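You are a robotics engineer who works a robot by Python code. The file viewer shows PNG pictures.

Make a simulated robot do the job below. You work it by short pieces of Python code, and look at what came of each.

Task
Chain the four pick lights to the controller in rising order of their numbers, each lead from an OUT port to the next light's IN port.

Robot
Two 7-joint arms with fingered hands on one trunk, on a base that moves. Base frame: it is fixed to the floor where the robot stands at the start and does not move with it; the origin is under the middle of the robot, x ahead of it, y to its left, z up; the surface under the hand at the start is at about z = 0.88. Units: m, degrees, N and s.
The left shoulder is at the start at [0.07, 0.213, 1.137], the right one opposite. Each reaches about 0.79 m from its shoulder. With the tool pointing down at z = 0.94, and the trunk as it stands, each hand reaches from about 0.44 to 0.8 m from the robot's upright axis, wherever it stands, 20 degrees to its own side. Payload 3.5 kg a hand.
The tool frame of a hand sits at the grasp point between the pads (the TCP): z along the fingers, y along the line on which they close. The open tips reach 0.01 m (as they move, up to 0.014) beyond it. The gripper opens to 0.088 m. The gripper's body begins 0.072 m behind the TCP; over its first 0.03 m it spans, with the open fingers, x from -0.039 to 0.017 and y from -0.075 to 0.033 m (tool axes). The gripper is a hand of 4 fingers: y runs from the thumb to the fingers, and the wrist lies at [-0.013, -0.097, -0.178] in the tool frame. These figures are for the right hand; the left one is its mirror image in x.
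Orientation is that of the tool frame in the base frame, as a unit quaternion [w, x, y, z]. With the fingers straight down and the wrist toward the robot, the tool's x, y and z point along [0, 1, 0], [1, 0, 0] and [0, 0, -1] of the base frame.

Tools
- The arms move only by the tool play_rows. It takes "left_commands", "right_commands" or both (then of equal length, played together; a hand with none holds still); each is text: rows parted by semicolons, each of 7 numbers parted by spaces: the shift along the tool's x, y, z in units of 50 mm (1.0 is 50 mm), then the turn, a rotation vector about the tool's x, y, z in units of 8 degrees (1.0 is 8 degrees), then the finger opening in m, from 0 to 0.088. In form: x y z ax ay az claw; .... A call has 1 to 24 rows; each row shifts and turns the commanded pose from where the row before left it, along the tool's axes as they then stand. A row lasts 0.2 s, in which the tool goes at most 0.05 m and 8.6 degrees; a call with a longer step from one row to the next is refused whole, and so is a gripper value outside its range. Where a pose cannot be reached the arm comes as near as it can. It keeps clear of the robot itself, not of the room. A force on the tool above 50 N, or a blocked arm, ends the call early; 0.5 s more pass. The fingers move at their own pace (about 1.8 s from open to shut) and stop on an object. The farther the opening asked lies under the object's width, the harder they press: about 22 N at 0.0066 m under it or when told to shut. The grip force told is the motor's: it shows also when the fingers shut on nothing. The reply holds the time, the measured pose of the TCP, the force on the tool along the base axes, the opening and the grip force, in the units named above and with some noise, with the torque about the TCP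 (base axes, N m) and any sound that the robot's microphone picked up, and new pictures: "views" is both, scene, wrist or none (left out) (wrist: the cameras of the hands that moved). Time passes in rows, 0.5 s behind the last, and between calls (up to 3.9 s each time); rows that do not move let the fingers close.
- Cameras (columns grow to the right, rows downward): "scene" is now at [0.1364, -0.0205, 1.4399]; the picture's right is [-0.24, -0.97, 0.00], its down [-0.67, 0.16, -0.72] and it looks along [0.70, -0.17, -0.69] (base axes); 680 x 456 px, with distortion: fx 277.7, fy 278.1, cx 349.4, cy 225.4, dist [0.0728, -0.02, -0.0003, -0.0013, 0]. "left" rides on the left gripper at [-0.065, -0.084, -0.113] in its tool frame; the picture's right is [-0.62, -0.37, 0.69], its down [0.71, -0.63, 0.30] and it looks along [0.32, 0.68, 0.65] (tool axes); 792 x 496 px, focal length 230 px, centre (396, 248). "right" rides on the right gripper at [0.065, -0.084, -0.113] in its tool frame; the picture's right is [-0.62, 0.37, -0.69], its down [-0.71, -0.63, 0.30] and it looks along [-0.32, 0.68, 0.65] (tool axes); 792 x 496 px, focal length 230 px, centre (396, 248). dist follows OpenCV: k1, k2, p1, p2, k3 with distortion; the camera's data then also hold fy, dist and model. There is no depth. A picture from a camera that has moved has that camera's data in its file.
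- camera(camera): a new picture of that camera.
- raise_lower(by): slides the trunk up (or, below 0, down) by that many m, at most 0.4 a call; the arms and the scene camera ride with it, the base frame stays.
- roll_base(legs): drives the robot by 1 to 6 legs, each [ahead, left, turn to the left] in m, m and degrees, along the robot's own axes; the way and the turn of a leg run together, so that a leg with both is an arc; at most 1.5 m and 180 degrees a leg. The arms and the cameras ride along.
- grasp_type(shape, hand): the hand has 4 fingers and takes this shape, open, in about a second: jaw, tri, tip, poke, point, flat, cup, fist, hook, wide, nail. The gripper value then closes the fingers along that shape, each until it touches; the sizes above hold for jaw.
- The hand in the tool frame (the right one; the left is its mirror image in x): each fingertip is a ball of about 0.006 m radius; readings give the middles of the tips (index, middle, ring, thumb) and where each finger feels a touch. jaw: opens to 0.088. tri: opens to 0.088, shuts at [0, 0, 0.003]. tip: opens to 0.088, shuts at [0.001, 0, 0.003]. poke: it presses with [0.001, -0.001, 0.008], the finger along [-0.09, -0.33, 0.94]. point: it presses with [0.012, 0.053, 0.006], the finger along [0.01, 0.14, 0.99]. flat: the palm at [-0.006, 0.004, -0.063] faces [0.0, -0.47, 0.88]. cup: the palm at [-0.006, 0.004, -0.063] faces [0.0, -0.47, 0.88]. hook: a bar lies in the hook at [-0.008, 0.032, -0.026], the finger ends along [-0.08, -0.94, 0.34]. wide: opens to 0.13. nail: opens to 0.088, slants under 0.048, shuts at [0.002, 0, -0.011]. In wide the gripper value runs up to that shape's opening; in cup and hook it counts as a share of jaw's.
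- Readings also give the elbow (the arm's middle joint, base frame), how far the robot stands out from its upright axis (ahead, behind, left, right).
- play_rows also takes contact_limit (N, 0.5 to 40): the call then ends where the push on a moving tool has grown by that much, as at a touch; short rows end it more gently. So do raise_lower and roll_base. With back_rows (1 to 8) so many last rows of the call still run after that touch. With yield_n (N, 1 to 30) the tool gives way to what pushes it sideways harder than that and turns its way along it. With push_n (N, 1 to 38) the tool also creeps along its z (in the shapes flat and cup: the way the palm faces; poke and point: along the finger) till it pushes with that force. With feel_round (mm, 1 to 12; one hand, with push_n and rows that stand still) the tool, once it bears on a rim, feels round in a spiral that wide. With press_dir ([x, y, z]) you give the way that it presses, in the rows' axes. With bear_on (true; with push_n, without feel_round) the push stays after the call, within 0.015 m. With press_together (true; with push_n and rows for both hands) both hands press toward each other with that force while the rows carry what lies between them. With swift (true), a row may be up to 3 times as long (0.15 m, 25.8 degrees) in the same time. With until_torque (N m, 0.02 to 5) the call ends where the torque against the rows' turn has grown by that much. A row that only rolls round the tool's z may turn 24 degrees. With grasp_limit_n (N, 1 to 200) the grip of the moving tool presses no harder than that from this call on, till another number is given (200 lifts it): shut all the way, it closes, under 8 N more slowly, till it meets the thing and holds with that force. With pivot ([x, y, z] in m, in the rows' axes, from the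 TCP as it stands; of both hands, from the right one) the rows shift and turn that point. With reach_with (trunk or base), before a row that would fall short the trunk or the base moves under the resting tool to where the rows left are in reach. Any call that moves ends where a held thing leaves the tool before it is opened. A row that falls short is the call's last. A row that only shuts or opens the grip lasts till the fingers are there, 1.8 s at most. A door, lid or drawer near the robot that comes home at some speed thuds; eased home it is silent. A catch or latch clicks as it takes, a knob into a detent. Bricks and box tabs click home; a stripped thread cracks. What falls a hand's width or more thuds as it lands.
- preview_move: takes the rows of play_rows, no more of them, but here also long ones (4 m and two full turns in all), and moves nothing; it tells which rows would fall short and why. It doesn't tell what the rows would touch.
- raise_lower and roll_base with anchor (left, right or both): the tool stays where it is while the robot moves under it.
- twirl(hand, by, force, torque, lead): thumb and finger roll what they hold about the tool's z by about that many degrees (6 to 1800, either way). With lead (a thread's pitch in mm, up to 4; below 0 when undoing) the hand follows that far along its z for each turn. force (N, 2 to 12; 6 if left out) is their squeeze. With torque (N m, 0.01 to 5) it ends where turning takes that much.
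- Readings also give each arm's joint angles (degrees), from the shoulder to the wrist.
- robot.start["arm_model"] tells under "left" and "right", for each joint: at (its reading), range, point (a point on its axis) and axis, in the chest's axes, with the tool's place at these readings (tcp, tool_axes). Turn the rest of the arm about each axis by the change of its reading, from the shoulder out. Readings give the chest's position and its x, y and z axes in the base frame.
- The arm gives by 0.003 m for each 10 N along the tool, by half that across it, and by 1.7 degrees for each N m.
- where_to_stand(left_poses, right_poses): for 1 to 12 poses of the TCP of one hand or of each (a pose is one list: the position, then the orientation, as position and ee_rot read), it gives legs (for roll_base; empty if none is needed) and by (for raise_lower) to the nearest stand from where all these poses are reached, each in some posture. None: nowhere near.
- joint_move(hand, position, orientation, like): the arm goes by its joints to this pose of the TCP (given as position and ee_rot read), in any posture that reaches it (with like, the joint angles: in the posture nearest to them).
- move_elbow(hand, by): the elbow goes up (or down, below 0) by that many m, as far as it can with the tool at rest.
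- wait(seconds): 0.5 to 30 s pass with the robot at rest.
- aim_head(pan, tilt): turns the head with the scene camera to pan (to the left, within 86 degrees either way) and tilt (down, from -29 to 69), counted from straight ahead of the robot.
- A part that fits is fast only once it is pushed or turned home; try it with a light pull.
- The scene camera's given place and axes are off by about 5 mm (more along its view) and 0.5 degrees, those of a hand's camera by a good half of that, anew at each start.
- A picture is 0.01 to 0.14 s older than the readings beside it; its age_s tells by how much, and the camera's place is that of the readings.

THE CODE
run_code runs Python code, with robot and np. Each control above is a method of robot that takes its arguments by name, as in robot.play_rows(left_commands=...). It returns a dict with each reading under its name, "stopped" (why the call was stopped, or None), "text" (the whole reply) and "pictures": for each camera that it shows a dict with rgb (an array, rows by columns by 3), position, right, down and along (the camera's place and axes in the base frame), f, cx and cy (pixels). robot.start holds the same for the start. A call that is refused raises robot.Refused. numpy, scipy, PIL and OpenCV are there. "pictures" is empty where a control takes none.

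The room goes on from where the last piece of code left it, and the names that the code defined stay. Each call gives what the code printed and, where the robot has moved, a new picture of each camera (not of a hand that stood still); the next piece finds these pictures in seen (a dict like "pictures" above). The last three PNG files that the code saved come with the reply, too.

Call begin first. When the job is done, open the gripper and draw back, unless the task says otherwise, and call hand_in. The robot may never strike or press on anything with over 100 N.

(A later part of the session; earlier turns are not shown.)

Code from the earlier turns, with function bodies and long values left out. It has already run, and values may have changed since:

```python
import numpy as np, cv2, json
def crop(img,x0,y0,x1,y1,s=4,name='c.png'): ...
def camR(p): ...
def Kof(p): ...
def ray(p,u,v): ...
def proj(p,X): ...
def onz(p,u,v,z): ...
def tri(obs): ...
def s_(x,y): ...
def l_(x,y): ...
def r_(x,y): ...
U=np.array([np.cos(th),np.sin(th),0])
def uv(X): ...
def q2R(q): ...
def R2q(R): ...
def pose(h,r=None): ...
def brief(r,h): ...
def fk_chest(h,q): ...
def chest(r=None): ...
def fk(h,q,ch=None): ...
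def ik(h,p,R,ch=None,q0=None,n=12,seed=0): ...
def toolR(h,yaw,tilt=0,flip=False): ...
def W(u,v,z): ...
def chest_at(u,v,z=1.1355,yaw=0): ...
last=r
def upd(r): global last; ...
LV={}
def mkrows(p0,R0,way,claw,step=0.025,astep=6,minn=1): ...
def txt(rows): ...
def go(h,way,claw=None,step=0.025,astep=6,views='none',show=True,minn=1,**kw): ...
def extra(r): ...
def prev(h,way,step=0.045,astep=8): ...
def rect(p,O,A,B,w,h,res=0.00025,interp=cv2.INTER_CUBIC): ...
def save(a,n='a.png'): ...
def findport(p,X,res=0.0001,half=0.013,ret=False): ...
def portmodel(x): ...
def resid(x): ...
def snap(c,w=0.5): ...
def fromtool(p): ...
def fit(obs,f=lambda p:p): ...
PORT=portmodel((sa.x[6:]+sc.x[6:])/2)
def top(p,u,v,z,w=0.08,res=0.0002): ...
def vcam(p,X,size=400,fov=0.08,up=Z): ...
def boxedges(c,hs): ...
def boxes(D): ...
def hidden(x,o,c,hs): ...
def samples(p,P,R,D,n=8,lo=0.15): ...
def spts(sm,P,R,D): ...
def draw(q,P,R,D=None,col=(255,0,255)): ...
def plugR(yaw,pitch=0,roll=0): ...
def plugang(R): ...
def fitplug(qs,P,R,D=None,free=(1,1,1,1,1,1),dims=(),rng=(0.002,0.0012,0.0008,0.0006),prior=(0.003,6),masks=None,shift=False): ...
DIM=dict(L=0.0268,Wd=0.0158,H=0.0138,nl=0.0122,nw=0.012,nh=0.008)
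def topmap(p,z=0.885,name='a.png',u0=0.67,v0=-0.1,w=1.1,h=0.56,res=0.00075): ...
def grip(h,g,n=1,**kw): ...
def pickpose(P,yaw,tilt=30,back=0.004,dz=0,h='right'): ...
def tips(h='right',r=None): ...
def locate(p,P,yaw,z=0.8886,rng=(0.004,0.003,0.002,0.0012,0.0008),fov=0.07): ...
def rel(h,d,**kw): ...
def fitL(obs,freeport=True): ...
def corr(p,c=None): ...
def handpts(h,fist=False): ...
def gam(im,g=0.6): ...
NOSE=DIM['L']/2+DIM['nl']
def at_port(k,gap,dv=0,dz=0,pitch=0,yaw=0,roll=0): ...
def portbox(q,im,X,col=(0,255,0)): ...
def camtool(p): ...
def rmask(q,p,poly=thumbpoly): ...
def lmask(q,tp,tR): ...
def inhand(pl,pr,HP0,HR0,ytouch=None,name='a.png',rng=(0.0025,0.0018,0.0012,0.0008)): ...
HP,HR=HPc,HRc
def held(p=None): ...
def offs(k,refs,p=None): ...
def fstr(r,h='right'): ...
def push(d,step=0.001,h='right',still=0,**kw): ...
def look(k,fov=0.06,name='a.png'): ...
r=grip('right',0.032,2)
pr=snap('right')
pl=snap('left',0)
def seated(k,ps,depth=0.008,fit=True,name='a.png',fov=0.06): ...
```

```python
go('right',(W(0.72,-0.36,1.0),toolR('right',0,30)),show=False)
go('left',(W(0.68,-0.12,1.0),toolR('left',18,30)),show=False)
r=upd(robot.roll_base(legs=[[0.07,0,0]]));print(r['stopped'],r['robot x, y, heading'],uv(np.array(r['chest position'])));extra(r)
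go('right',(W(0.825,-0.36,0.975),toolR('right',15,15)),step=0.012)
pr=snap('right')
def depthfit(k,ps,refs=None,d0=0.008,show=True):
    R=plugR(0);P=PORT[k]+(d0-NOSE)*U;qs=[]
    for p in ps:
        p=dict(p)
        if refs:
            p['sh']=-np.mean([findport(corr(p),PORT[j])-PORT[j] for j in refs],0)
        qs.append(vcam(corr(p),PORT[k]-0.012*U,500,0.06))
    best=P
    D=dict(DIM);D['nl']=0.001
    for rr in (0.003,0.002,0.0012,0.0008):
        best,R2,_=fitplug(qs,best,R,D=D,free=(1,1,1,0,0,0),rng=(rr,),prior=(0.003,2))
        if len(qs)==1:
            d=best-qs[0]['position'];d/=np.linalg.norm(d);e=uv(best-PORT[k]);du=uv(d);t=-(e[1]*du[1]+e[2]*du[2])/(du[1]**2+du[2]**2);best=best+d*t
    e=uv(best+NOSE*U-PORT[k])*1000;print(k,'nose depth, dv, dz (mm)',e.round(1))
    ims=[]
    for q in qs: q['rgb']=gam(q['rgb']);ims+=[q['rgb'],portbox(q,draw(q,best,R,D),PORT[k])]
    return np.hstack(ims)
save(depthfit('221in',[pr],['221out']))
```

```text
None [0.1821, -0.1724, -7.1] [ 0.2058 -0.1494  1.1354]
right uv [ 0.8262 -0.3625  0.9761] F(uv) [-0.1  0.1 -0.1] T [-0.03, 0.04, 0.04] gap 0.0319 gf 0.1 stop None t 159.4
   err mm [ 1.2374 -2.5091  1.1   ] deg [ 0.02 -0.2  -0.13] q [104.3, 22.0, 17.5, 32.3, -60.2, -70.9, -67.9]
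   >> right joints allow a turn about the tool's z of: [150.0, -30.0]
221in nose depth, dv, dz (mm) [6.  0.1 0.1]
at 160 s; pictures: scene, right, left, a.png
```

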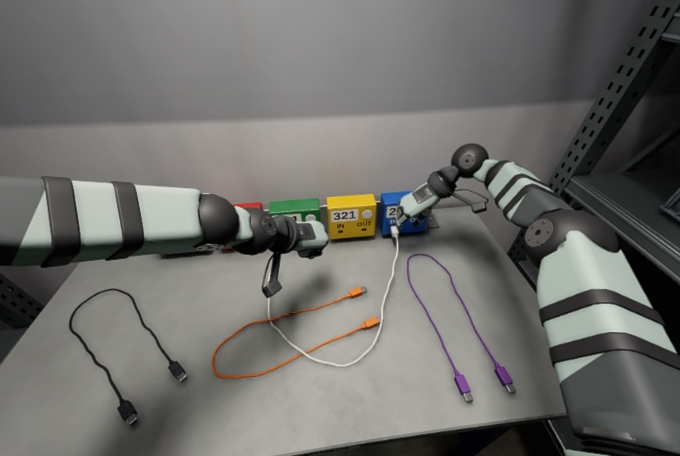

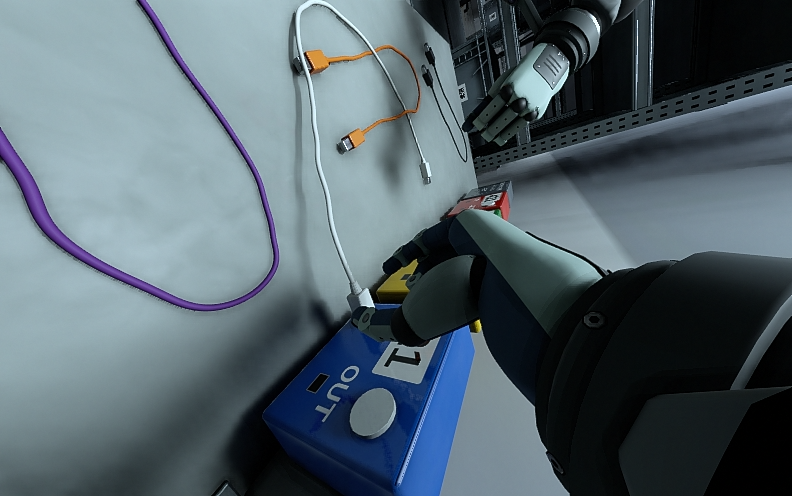

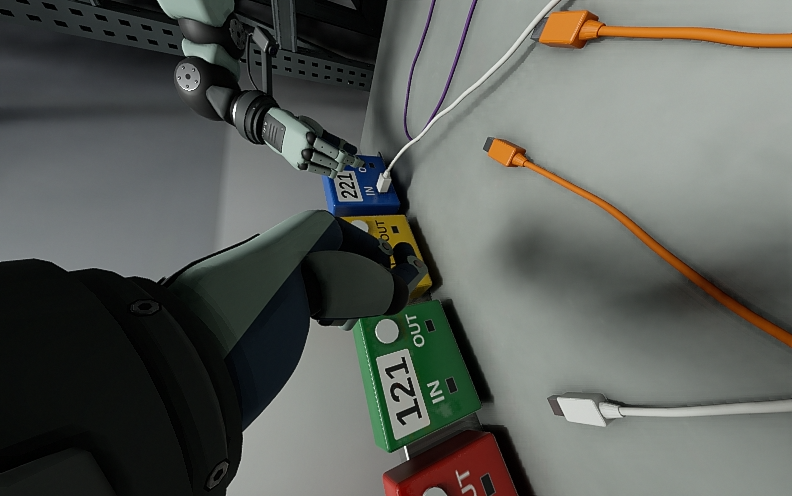

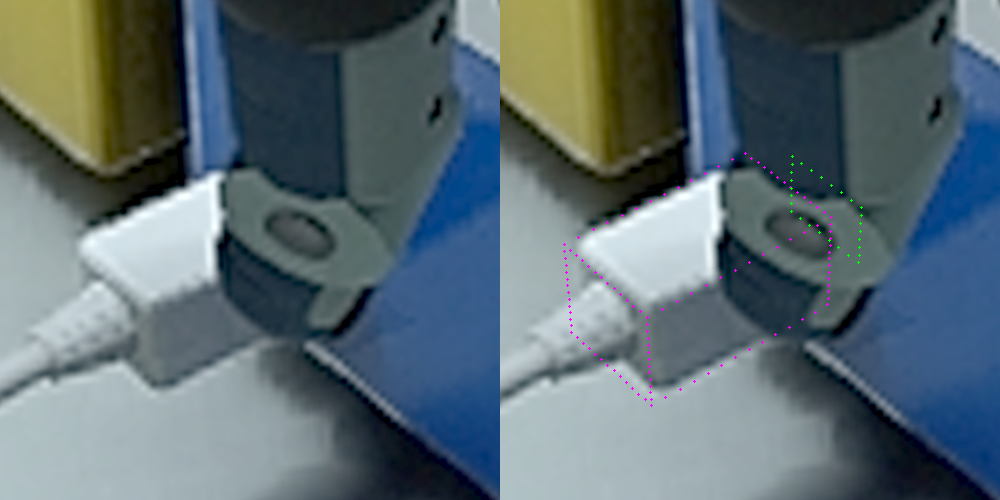

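```python
P=PORT['221in']+(0.008-NOSE)*U
go('right',pickpose(P,0,30,back=0.004,dz=0.025),step=0.012,show=False)
go('right',pickpose(P,0,30,back=0.004,dz=-0.0007),step=0.006,contact_limit=3)
r=grip('right',0.022,1);r=grip('right',0.0,3);brief(r,'right');extra(r)
def meanF(r=None,h='right'): return uv(np.array((r or last)[h+'_mean force']))
for i in range(10):
    F=meanF()
    r=push((0.0015,np.clip(F[1]*0.0002,-0.0005,0.0005),np.clip(F[2]*0.0002,-0.0005,0.0005)),step=0.002,still=3)
    if meanF()[0]<-13: break
e=offs('221in',['221out'])
pl,pr=look('221in')
```

```text
right uv [ 0.8515 -0.3422  0.9314] F(uv) [-0.7 -0.9 -1.5] T [0.0, -0.01, 0.01] gap 0.0319 gf 0.1 stop None t 163.0
   err mm [-1.1159 -0.5467  0.4051] deg [0.04 0.17 0.24] q [115.2, 6.6, -21.2, 62.3, -61.6, -14.3, -74.0]
   >> right joints allow a turn about the tool's z of: [200.0, -150.0]
right uv [ 0.8516 -0.3421  0.9312] F(uv) [-0.9 -0.3 -0.2] T [0.03, -0.02, -0.01] gap 0.0097 gf 21.9 stop None t 165.7
   >> left_mean force: [-0.06, 0.03, -0.21]
   >> right_mean force: [0.48, 0.2, 0.05]
   >> right_touch: [[0.0008, 0.0079, 0.0035], -, -, [0.0001, -0.0074, 0.0023]]
   >> right joints allow a turn about the tool's z of: [200.0, -150.0]
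moved [1.7 0.2 0.2] nose [ 0.8801 -0.3423  0.9304] F [-3.4 -0.2 -0.1] T [-0.01, 0.01, 0.02] gap 0.0098 
   >> right_mean force: [-2.83, -0.13, 0.14]
   >> right_touch: [[0.0008, 0.0078, 0.003], -, -, [-0.0004, -0.0074, 0.0023]]
moved [ 0.4 -0.1  0. ] nose [ 0.8805 -0.3425  0.9303] F [-5.9  0.3 -0.4] T [0.02, 0.03, -0.01] gap 0.0098 
   >> right_mean force: [-5.15, 1.34, 0.23]
   >> right_touch: [[0.0015, 0.0076, 0.0034], -, -, [0.0005, -0.0077, 0.0022]]
moved [-0.7  1.3  0. ] nose [ 0.8798 -0.3412  0.9303] F [-7.3 -0.4  0.1] T [0.0, 0.01, -0.01] gap 0.0096 
   >> right_mean force: [-7.93, 1.17, 0.32]
   >> right_touch: [[0.0012, 0.0084, 0.0035], -, -, [0.0009, -0.0083, 0.0018]]
moved [1.5 0.6 0.5] nose [ 0.8814 -0.3407  0.9308] F [-9.8  0.9  0.5] T [-0.01, 0.04, 0.03] gap 0.0097 
   >> right_mean force: [-9.83, 1.71, -0.49]
   >> right_touch: [[0.0011, 0.009, 0.0024], -, -, [0.0023, -0.0077, 0.0019]]
moved [ 0.9  0.7 -1.2] nose [ 0.8823 -0.3399  0.9296] F [-12.2   0.5   0.3] T [-0.01, -0.01, 0.06] gap 0.0097 
   >> right_mean force: [-11.47, 2.06, 0.64]
   >> right_touch: [[0.0008, 0.0079, 0.0025], -, -, [0.0015, -0.0083, 0.0023]]
moved [0.3 0.1 0. ] nose [ 0.8826 -0.3398  0.9296] F [-12.9  -1.   -0.1] T [-0.02, 0.0, 0.04] gap 0.0097 
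   >> right_mean force: [-13.45, 2.42, 0.14]
   >> right_touch: [[0.0011, 0.0079, 0.0032], -, -, [0.0021, -0.0081, 0.0019]]
nose-port mm: picture [8.29 0.57 0.99] reading [8.46 1.49 1.37] port shift [0.   0.45 0.95] ang [-0.73 -0.42  1.5 ]
at 172 s; pictures: scene, right, a.png
```

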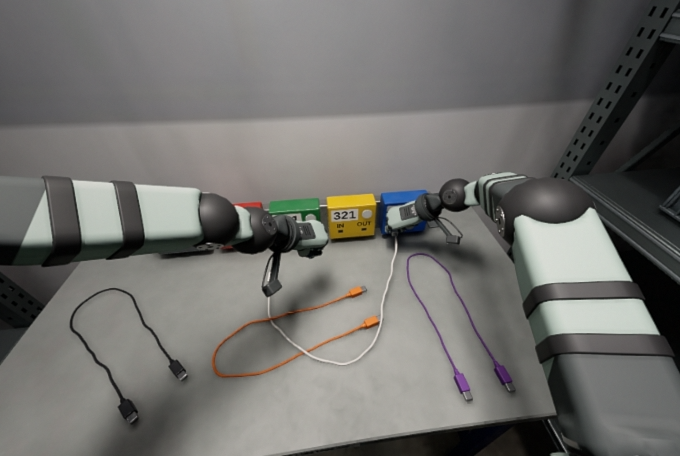

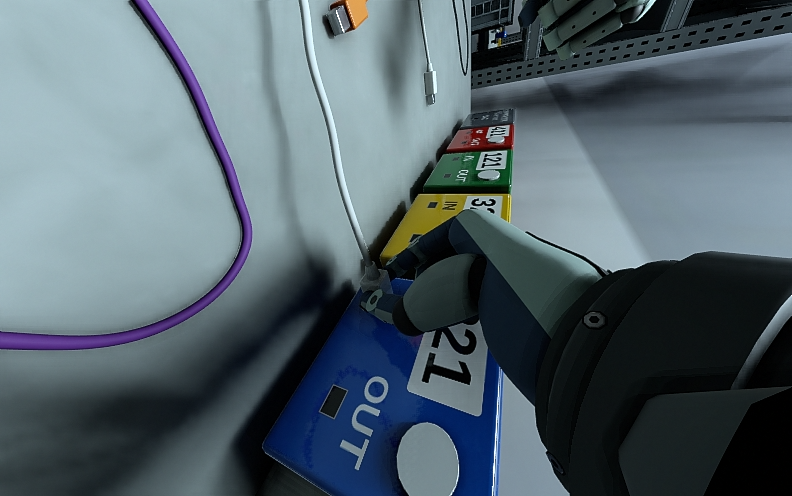

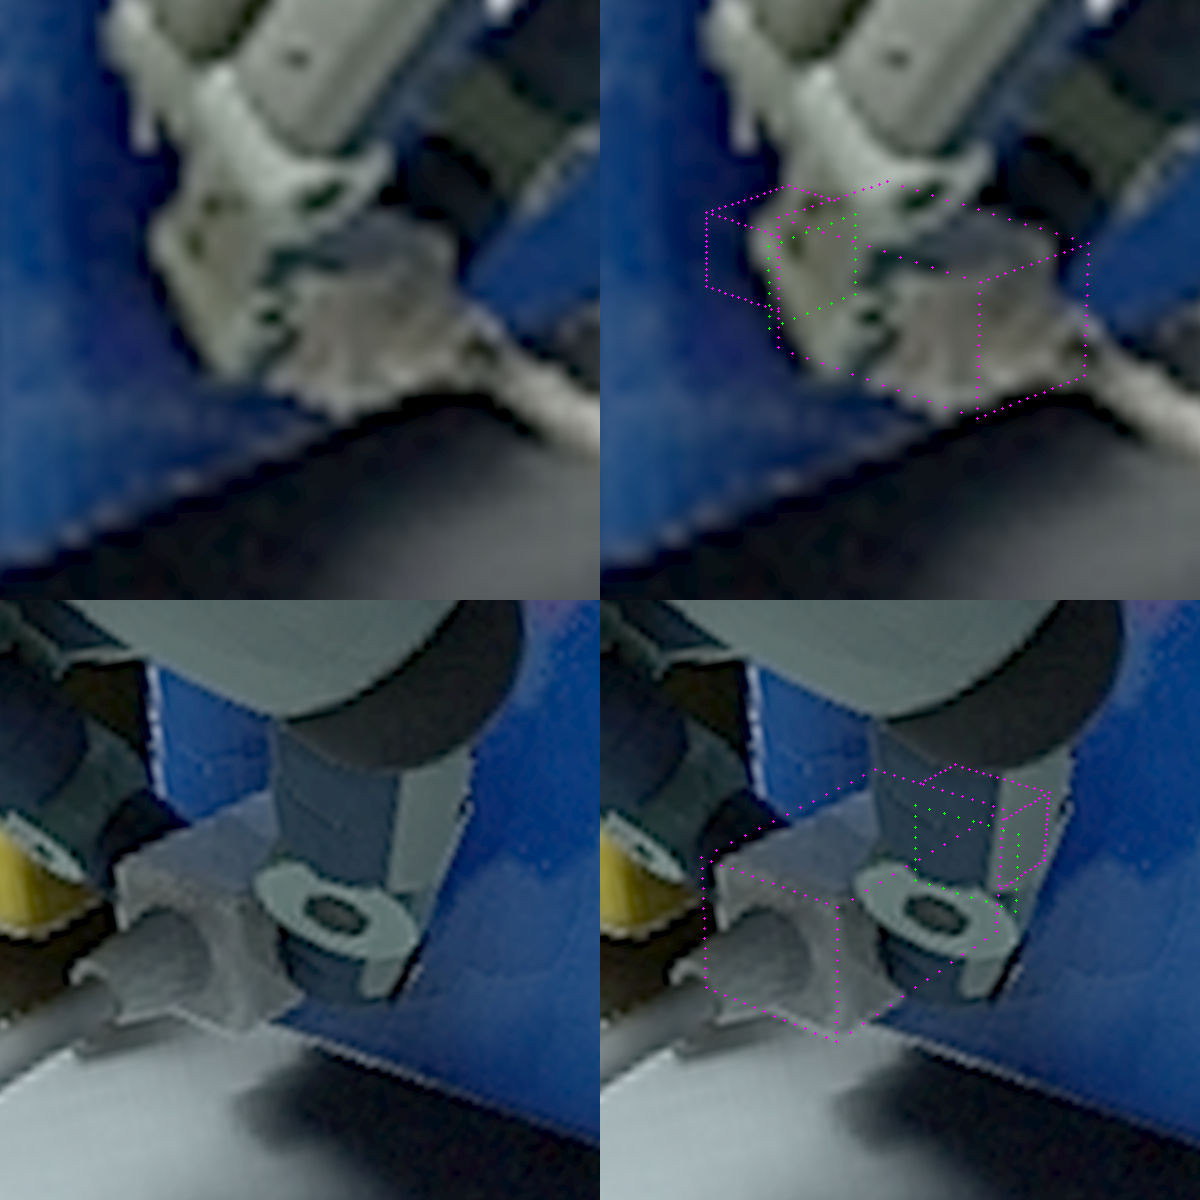

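```python
frames=[pr]
r=push((0.0,-0.0008,0),step=0.002,still=3)
for i in range(6):
    r=push((0.0015,0,0),step=0.002,still=3)
    frames.append(snap('right',0));print(r['right_fingertips'][0],r['right_fingertips'][3])
    if meanF()[0]<-21: break
def anchored(p,k,refs,fov=0.05,size=400):
    p=dict(p);p['sh']=-np.mean([findport(corr(p),PORT[j])-PORT[j] for j in refs],0)
    q=vcam(corr(p),PORT[k]-0.018*U,size,fov);q['rgb']=gam(q['rgb'],0.5)
    return draw(q,PORT[k]+(0.008-NOSE)*U,plugR(0))
t=[anchored(p,'221in',['221out']) for p in frames]
while len(t)<8:t.append(t[0]*0)
save(np.vstack([np.hstack(t[:4]),np.hstack(t[4:8])]))
```

```text
moved [ 0.4 -1.1 -0.1] nose [ 0.8842 -0.3419  0.9302] F [-9.5 -0.2 -0.2] T [0.04, 0.0, -0.04] gap 0.0098 
   >> right_mean force: [-9.96, 1.08, -0.24]
   >> right_touch: [[0.0012, 0.0088, 0.0029], -, -, [0.001, -0.008, 0.0017]]
   >> heard: snap
moved [ 0.3 -0.3  0. ] nose [ 0.8846 -0.3422  0.9302] F [-10.7  -0.8   0.1] T [0.0, 0.0, -0.02] gap 0.0098 
   >> right_mean force: [-11.43, 1.34, 0.14]
   >> right_touch: [[0.001, 0.008, 0.0028], -, -, [-0.0006, -0.0079, 0.0011]]
[0.0007, 0.0101, 0.0029] [0.0001, -0.0111, 0.0015]
moved [ 0.5  0.6 -0.7] nose [ 0.8851 -0.3416  0.9295] F [-12.3  -1.2  -0.2] T [0.01, 0.05, -0.01] gap 0.0102 
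   >> right_mean force: [-13.61, 1.12, 0.07]
   >> right_touch: [[0.0011, 0.0079, 0.0031], -, -, [0.0001, -0.0078, 0.0022]]
[0.0007, 0.0101, 0.0029] [0.0001, -0.0111, 0.0015]
moved [0.5 0.1 0. ] nose [ 0.8856 -0.3415  0.9294] F [-17.1  -0.5   0.1] T [0.02, 0.04, 0.01] gap 0.0103 
   >> right_mean force: [-15.28, 1.12, 0.19]
   >> right_touch: [[0.0011, 0.0083, 0.0034], -, -, [0.0005, -0.0083, 0.0023]]
[0.0007, 0.0101, 0.0029] [0.0011, -0.0124, 0.0013]
moved [ 1.7 -0.9 -0.2] nose [ 0.8873 -0.3423  0.9292] F [-18.4  -0.9   0.1] T [-0.05, 0.05, 0.06] gap 0.0105 
   >> right_mean force: [-17.98, 1.75, 0.58]
   >> right_touch: [[0.0013, 0.0064, 0.0041], -, -, [0.0034, -0.0092, 0.0025]]
[0.0007, 0.0101, 0.0029] [0.0024, -0.0126, 0.0023]
moved [ 0.3 -0.1  0.2] nose [ 0.8876 -0.3423  0.9294] F [-17.5   0.4   0.1] T [-0.02, 0.06, 0.08] gap 0.0105 
   >> right_mean force: [-18.01, 2.85, 0.0]
   >> right_touch: [[0.0007, 0.0069, 0.0028], -, -, [0.0024, -0.0093, 0.002]]
[0.0007, 0.0101, 0.0029] [0.0024, -0.0126, 0.0023]
moved [ 2.  -0.1  0.9] nose [ 0.8896 -0.3423  0.9303] F [-20.3   0.2  -0.8] T [-0.04, 0.08, 0.08] gap 0.0106 
   >> right_mean force: [-19.62, 2.09, 0.64]
   >> right_touch: [[0.0025, 0.0067, 0.0031], -, -, [0.0039, -0.0087, 0.002]]
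[0.0007, 0.0101, 0.0029] [0.0041, -0.0113, 0.0023]
at 179 s; pictures: scene, right, a.png
```

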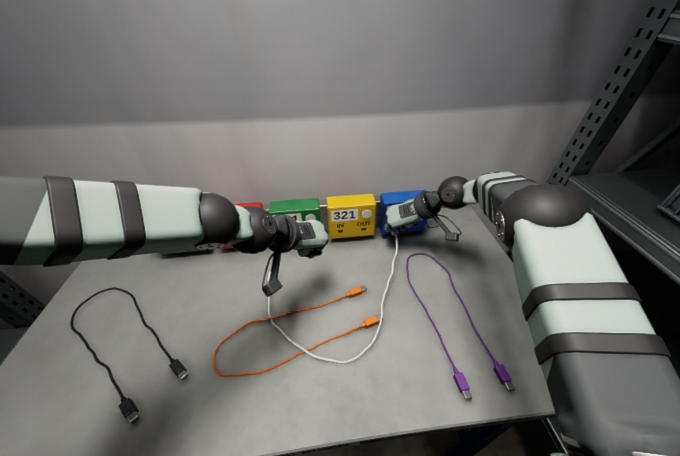

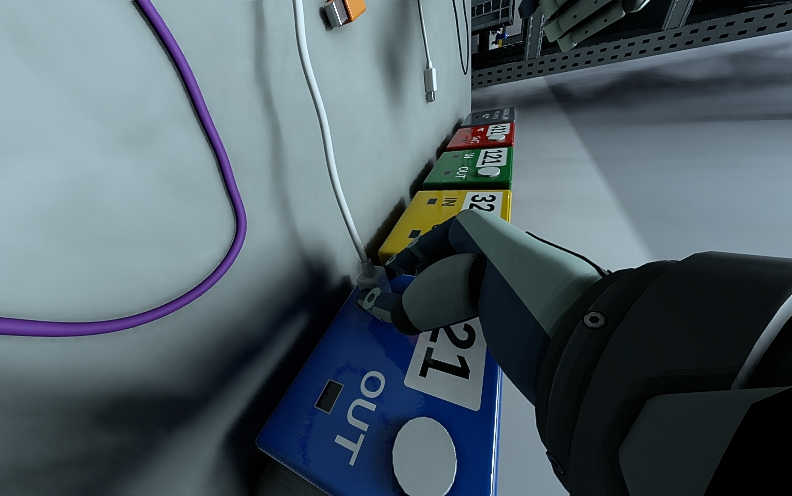

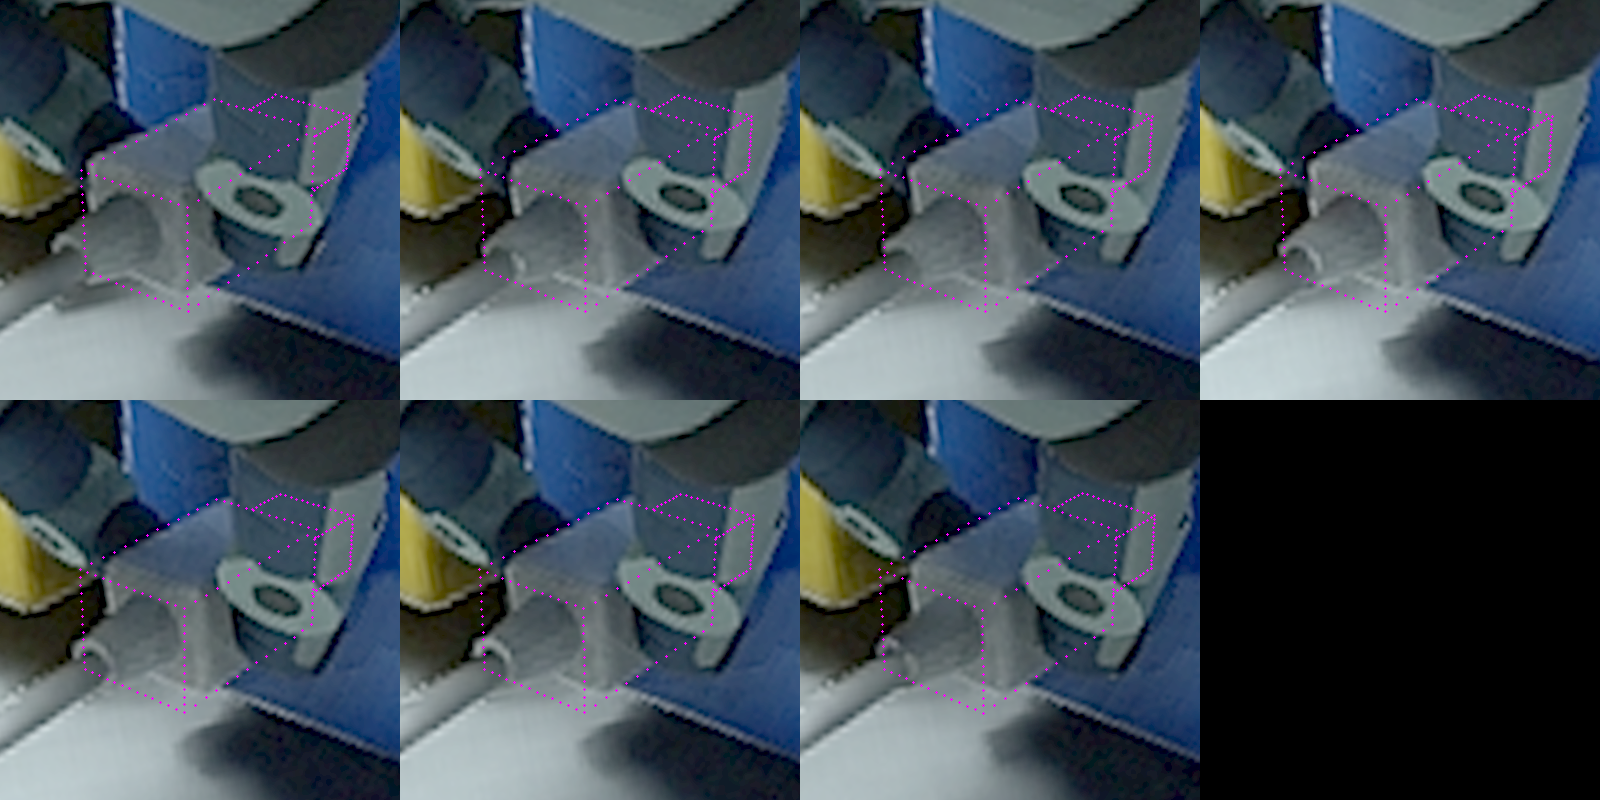

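```python
def unload():
    for i in range(5):
        F=meanF()
        if np.linalg.norm(F)<1.5: break
        push((F[0]*0.0005,F[1]*0.0002,F[2]*0.0002),step=0.002,still=3)
unload()
r=grip('right',0.032,2);brief(r,'right');extra(r)
push((-0.015,0,0.04),step=0.008)
pr=snap('right')
save(depthfit('221in',[pr],['221out'],d0=0.012))
```

```text
moved [-4.4 -0.1  0.4] nose [ 0.8852 -0.3426  0.9309] F [-4.   1.2 -0.2] T [0.01, -0.02, 0.04] gap 0.0105 
   >> right_mean force: [-3.29, 0.79, 0.57]
   >> right_touch: [[0.0009, 0.0064, 0.0027], -, -, [0.002, -0.0085, 0.002]]
moved [-0.5 -0.3  0.1] nose [ 0.8848 -0.3429  0.9311] F [-0.1  2.6  1.1] T [-0.01, 0.02, 0.06] gap 0.0098 
   >> right_mean force: [-0.39, 2.23, 0.2]
   >> right_touch: [[0.0007, 0.0077, 0.0035], -, -, [0.0012, -0.0073, 0.0023]]
moved [ 0.1  0.7 -0.5] nose [ 0.8849 -0.3422  0.9306] F [ 1.8  1.3 -0.5] T [0.03, -0.04, 0.06] gap 0.0098 
   >> right_mean force: [1.11, 1.36, -0.3]
   >> right_touch: [[0.0006, 0.008, 0.0031], -, -, [0.0017, -0.0081, 0.0015]]
moved [-0.   0.1  0. ] nose [ 0.8849 -0.3421  0.9306] F [1.6 1.6 0.6] T [0.01, -0.04, 0.09] gap 0.0099 
   >> right_mean force: [1.49, 0.75, -0.05]
   >> right_touch: [[0.0013, 0.008, 0.0038], -, -, [0.0012, -0.0085, 0.0014]]
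moved [1.3 1.1 0.1] nose [ 0.8861 -0.341   0.9307] F [-0.7  0.6 -0.4] T [-0.03, 0.02, 0.08] gap 0.0099 
   >> right_mean force: [-0.3, 0.21, -0.14]
   >> right_touch: [[0.0006, 0.0077, 0.0026], -, -, [0.0037, -0.0078, 0.0019]]
right uv [ 0.8598 -0.3404  0.9315] F(uv) [ 0.5 -0.5  0.1] T [-0.01, 0.02, 0.02] gap 0.0337 gf 0.1 stop None t 186.2
   >> left_mean force: [-0.09, 0.16, 0.02]
   >> right_mean force: [-0.28, 0.13, 0.21]
   >> right joints allow a turn about the tool's z of: [200.0, -150.0]
moved [-15.1   0.1  39.6] nose [ 0.8714 -0.341   0.9702] F [ 0.3 -0.1  0.3] T [-0.01, -0.01, -0.01] gap 0.0337 
221in nose depth, dv, dz (mm) [11.2  0.1  0. ]
at 188 s; pictures: scene, right, a.png
```

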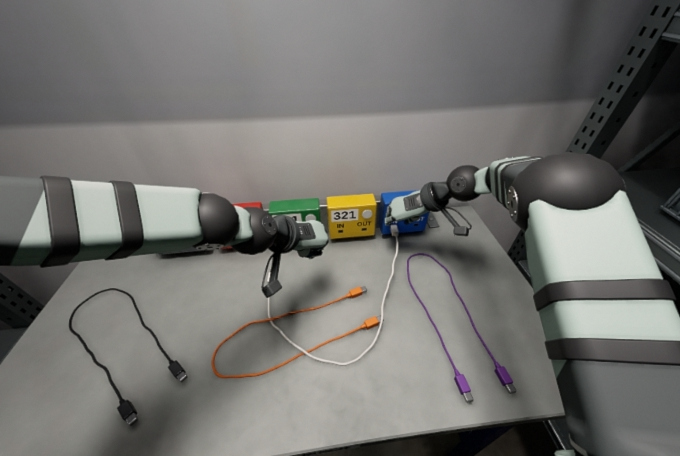

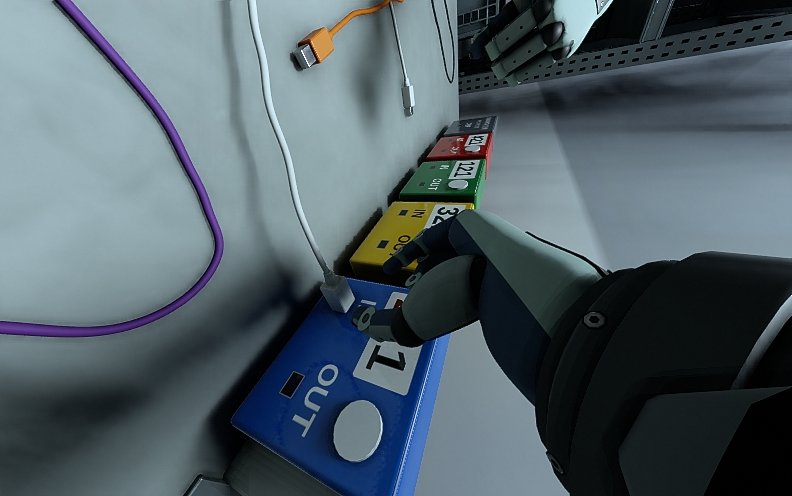

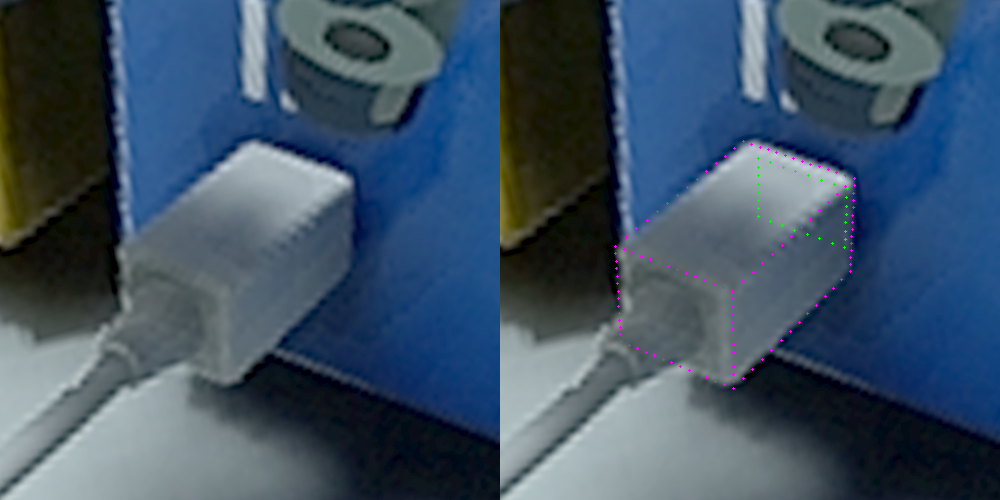

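```python
go('right',(W(0.76,-0.33,1.01),toolR('right',-15,30)),show=False)
go('left',(W(0.70,0.02,1.04),toolR('left',30,25)),show=False)
r=upd(robot.roll_base(legs=[[0,0.18,0]]));print(r['stopped'],r['robot x, y, heading'],uv(np.array(r['chest position'])),r['stands out']);extra(r)
topmap(LV['scene'],name='b.png')
grip('right',0.036)
P=W(0.765,-0.06,0.8886)
go('right',pickpose(P,-30,30,dz=0.045));p=snap('right')
Pw,Rw,im=locate(p,P,-30);save(im)
```

```text
None [0.2029, 0.008, -6.9] [0.2044 0.032  1.1356] [0.582, 0.265, 0.46, 0.338]
right uv [ 0.7608 -0.0577  0.9375] F(uv) [ 0.6 -0.7 -1.5] T [0.01, 0.0, 0.0] gap 0.0361 gf 0.1 stop None t 196.3
   err mm [-0.1577 -0.8512  1.0519] deg [ 0.37 -0.22 -0.21] q [140.7, -14.0, -0.5, 111.2, -21.5, 17.8, -54.3]
   >> right joints allow a turn about the tool's z of: [10.0, -100.0]
plug [ 0.7673 -0.0606  0.8886] [-43.9095  -0.       0.    ]
at 197 s; pictures: scene, right, left, b.png, a.png
```

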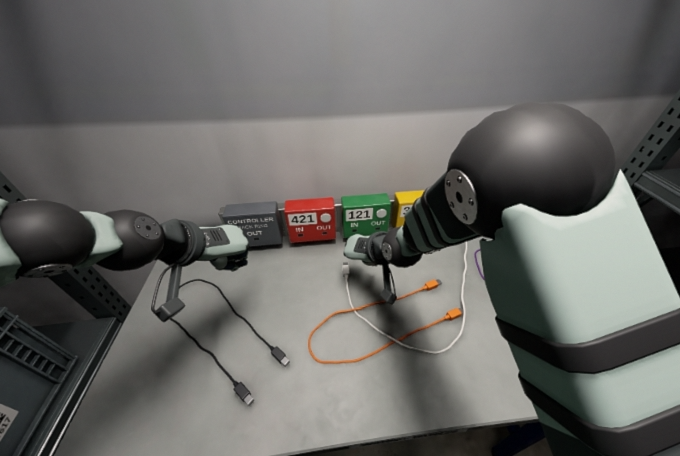

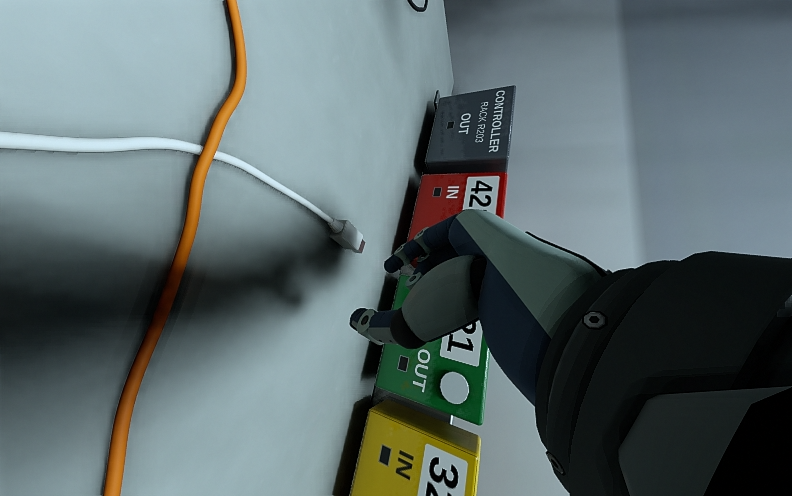

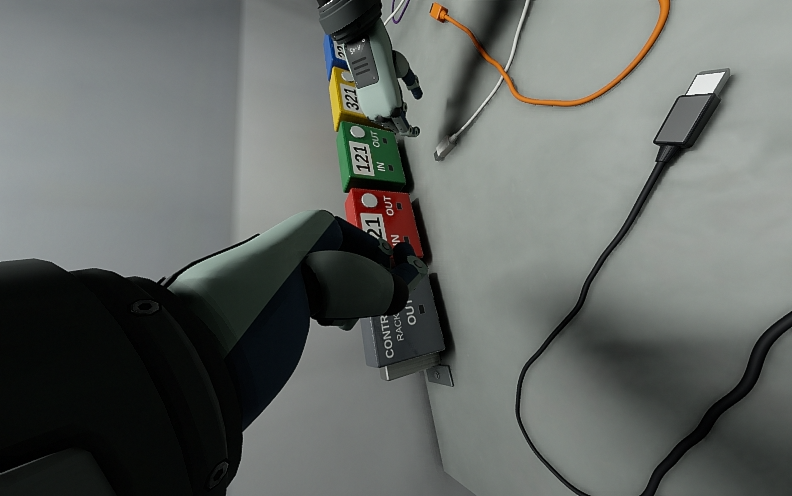

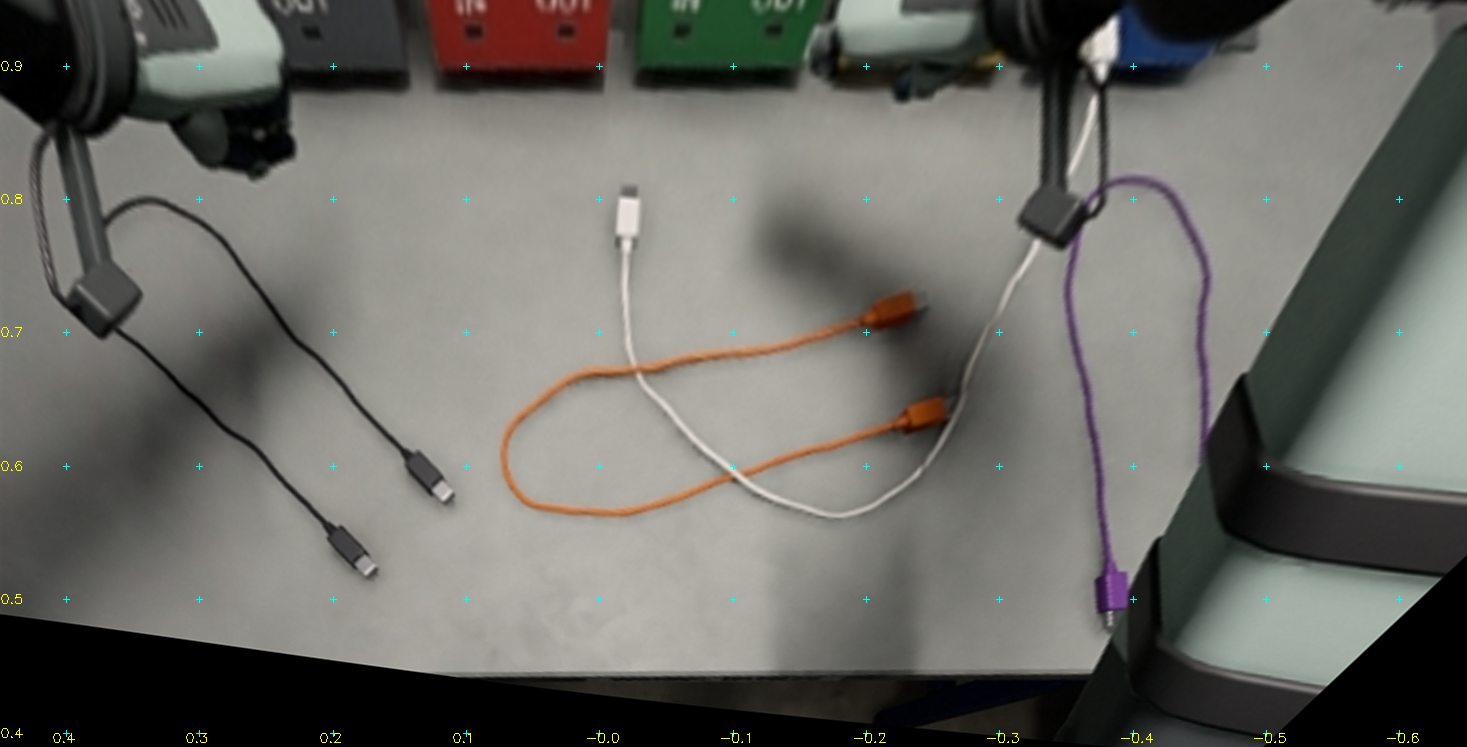

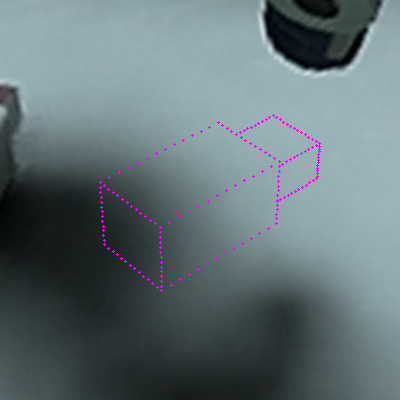

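```python
def coarse(p,P,yaw,rad=0.012,yr=15,z=0.8886):
    P=P.copy();P[2]=z;q=vcam(corr(p),P,400,0.09)
    g=cv2.GaussianBlur(np.sqrt(q['rgb'].astype(np.float32)+4),(0,0),2.5)
    gx=cv2.Sobel(g,cv2.CV_32F,1,0)/8;gy=cv2.Sobel(g,cv2.CV_32F,0,1)/8
    best=(-1,)
    offs_=np.array([W(a,b,0) for a in np.arange(-rad,rad+1e-6,0.001) for b in np.arange(-rad,rad+1e-6,0.001)])
    for y in np.arange(yaw-yr,yaw+yr+1,3):
        R=plugR(y);sm=samples(q,P,R,DIM,n=6);X,T=spts(sm,P,R,DIM);w=np.array([1 if s_[3] else 0.5 for s_ in sm])
        t=proj(q,X+T*0.01)-proj(q,X);t/=np.linalg.norm(t,axis=1)[:,None]
        a=proj(q,(X[None]+offs_[:,None]).reshape(-1,3)).reshape(len(offs_),len(X),2).astype(np.float32)
        ax=cv2.remap(gx,a[...,0],a[...,1],cv2.INTER_LINEAR);ay=cv2.remap(gy,a[...,0],a[...,1],cv2.INTER_LINEAR)
        e=np.linalg.norm(-ax*t[None,:,1,None]+ay*t[None,:,0,None],axis=2);sc=(np.sqrt(e)*w).sum(1)/w.sum()
        j=sc.argmax()
        if sc[j]>best[0]: best=(sc[j],P+offs_[j],y)
    return best[1],best[2]
def locate2(p,P,yaw,**kw):
    P,yaw=coarse(p,P,yaw,**kw);return locate(p,P,yaw,rng=(0.0015,0.0012,0.0008))
P=W(0.775,-0.02,0.8886)
P,R,im0=locate2(LV['right'],P,0);yaw=plugang(R)[0]
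go('right',pickpose(P,yaw,30,dz=0.035));p=snap('right')
Pw,Rw,im=locate2(p,P,yaw,rad=0.005,yr=9);save(np.hstack([gam(im0),gam(im)]))
```

```text
plug [ 0.771  -0.0169  0.8886] [-2.3804 -0.      0.    ]
right uv [ 0.7662 -0.0157  0.926 ] F(uv) [ 0.  -0.2  0. ] T [0.0, 0.0, -0.02] gap 0.0361 gf 0.0 stop None t 198.2
   err mm [ 0.2641  0.2969 -0.4481] deg [-0.02  0.12 -0.25] q [132.1, -6.4, -0.8, 99.4, -37.3, 3.0, -81.5]
   >> right joints allow a turn about the tool's z of: [140.0, -70.0]
plug [ 0.7723 -0.0172  0.8886] [-4.6827 -0.      0.    ]
at 199 s; pictures: scene, right, a.png
```

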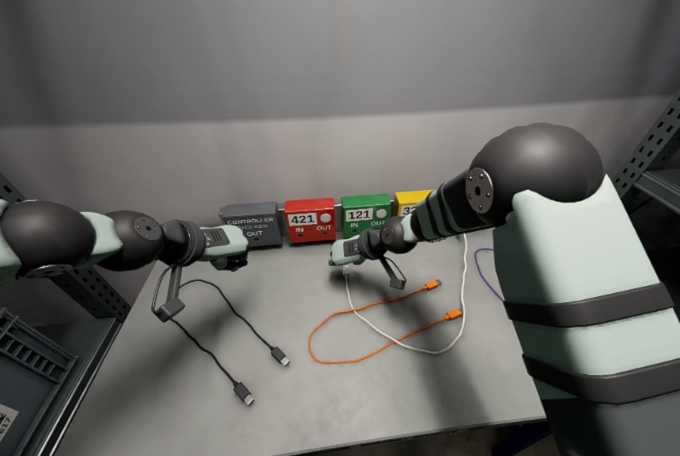

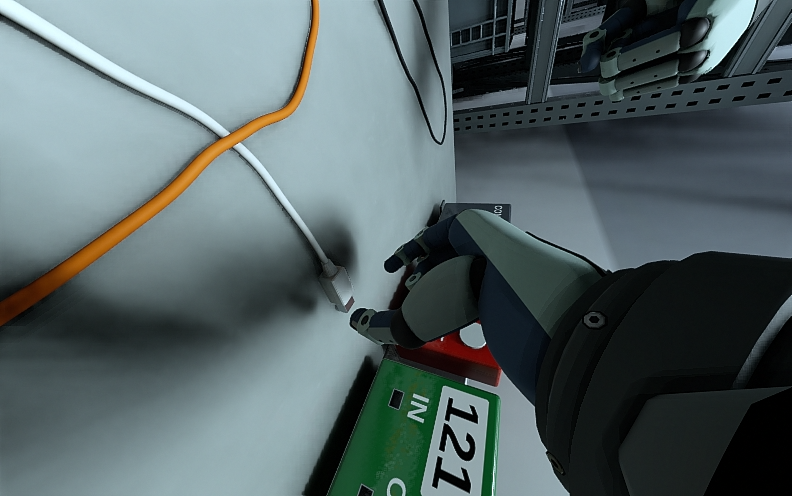

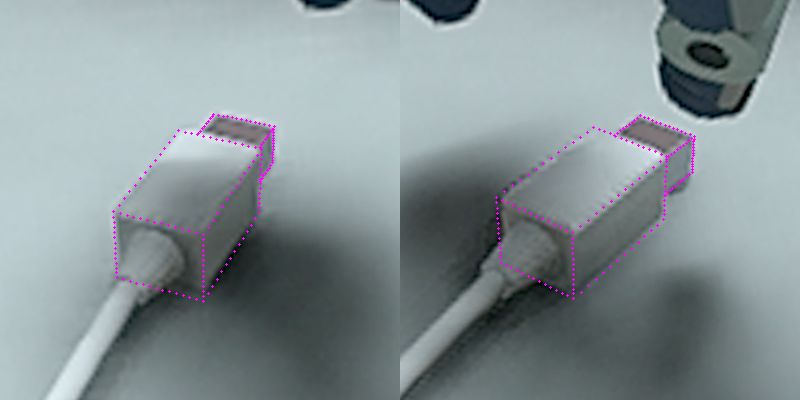

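```python
def touchy(n=4):
    ys=[];rows=[]
    for i in range(n):
        r=upd(robot.wait(seconds=0.5));t=r.get('right_touch')
        if t and t[0] and t[3]: rows.append([t[0],t[3]])
    a=np.mean(rows,0);print('touch',(a*1000).round(1).tolist());return a
def pick(Pw,Rw,tilt=30,back=0.003):
    global HP,HR
    yaw=plugang(Rw)[0]
    r=go('right',pickpose(Pw,yaw,tilt,back=back,dz=0.0008),step=0.005,contact_limit=2.5)
    r=grip('right',0.022,1);r=grip('right',0.0,3);brief(r,'right');extra(r)
    p,R=pose('right');HP=R.T@(Pw-p);HR=toolR('right',yaw,tilt).T@Rw
    print('HP',HP*1000)
    push((0,0,0.05),step=0.008)
def observe(dl=(0.085,0.10,0.0)):
    P,R=held();u,v,z=uv(P)
    go('left',(W(min(u+dl[0],0.825),v+dl[1],max(z+dl[2],0.965)),toolR('left',0,25)),step=0.015)
pick(Pw,Rw)
go('right',at_port('121out',0.11,dz=0.025),step=0.012)
observe()
pl=snap('left');pr=snap('right',0);a=touchy()
HPc,HRc,HPl=inhand(pl,pr,HP,HR,ytouch=a[:,1].mean())
```

```text
right uv [ 0.7672 -0.015   0.8929] F(uv) [-0.5  0.   0.1] T [0.0, -0.01, 0.01] gap 0.0361 gf 0.1 stop None t 200.5
   err mm [-1.0418  1.1875  0.6519] deg [ 0.35 -0.09  0.13] q [126.9, -6.9, -0.6, 98.6, -35.9, 7.9, -82.0]
   >> right joints allow a turn about the tool's z of: [140.0, -70.0]
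right uv [ 0.7671 -0.0149  0.893 ] F(uv) [-0.8  0.3 -0.3] T [0.03, -0.01, 0.01] gap 0.0113 gf 21.9 stop None t 203.6
   >> left_mean force: [0.09, -0.25, 0.26]
   >> right_mean force: [-0.05, 0.02, 0.08]
   >> right_touch: [[0.0004, 0.0091, 0.003], -, -, [-0.0012, -0.0073, 0.0022]]
   >> right joints allow a turn about the tool's z of: [140.0, -70.0]
HP [-2.4077 -1.9167  6.4588]
moved [ 1.3 -0.9 48.7] nose [ 0.7991 -0.0202  0.9373] F [-0.1  0.5 -0.7] T [-0.03, -0.01, 0.01] gap 0.0113 
   >> right_touch: [[0.0002, 0.0093, 0.0026], -, -, [0.0001, -0.0071, 0.0018]]
right uv [ 0.7323 -0.1162  0.9586] F(uv) [-0.3  0.6  0.3] T [-0.01, -0.02, -0.03] gap 0.0113 gf 21.7 stop None t 207.9
   err mm [-1.831  -1.5031  0.3635] deg [-0.22 -0.06 -0.18] q [139.8, 4.6, -12.6, 109.0, -46.7, -5.5, -96.1]
   >> right_touch: [[-0.0002, 0.0092, 0.0024], -, -, [0.0011, -0.0076, 0.0016]]
   >> right joints allow a turn about the tool's z of: [70.0, -80.0]
left uv [ 0.8231 -0.0183  0.9634] F(uv) [-0.4  0.3 -0.1] T [-0.02, 0.03, 0.0] gap 0.0 gf 0.0 stop None t 212.5
   err mm [ 0.4313 -0.162  -1.6   ] deg [ 0.34 -0.    0.15] q [118.0, 2.9, 40.2, 71.4, 3.8, -22.7, -92.0]
   >> right_touch: [[0.0001, 0.0095, 0.0031], -, -, [0.0014, -0.0072, 0.0028]]
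   >> left joints allow a turn about the tool's z of: [50.0, -120.0]
touch [[-0.1, 9.1, 2.8], [1.4, -7.1, 2.2]]
before [-2.4077 -1.9167  6.4588] [-0.2286  0.0544 -0.1818] 
left fit [-4.0956 -1.93    4.8464] [-0.8823  0.8186  0.4042] 
right fit [-2.9169  1.0125  5.125 ]
at 215 s; pictures: scene, right, left, a.png
```

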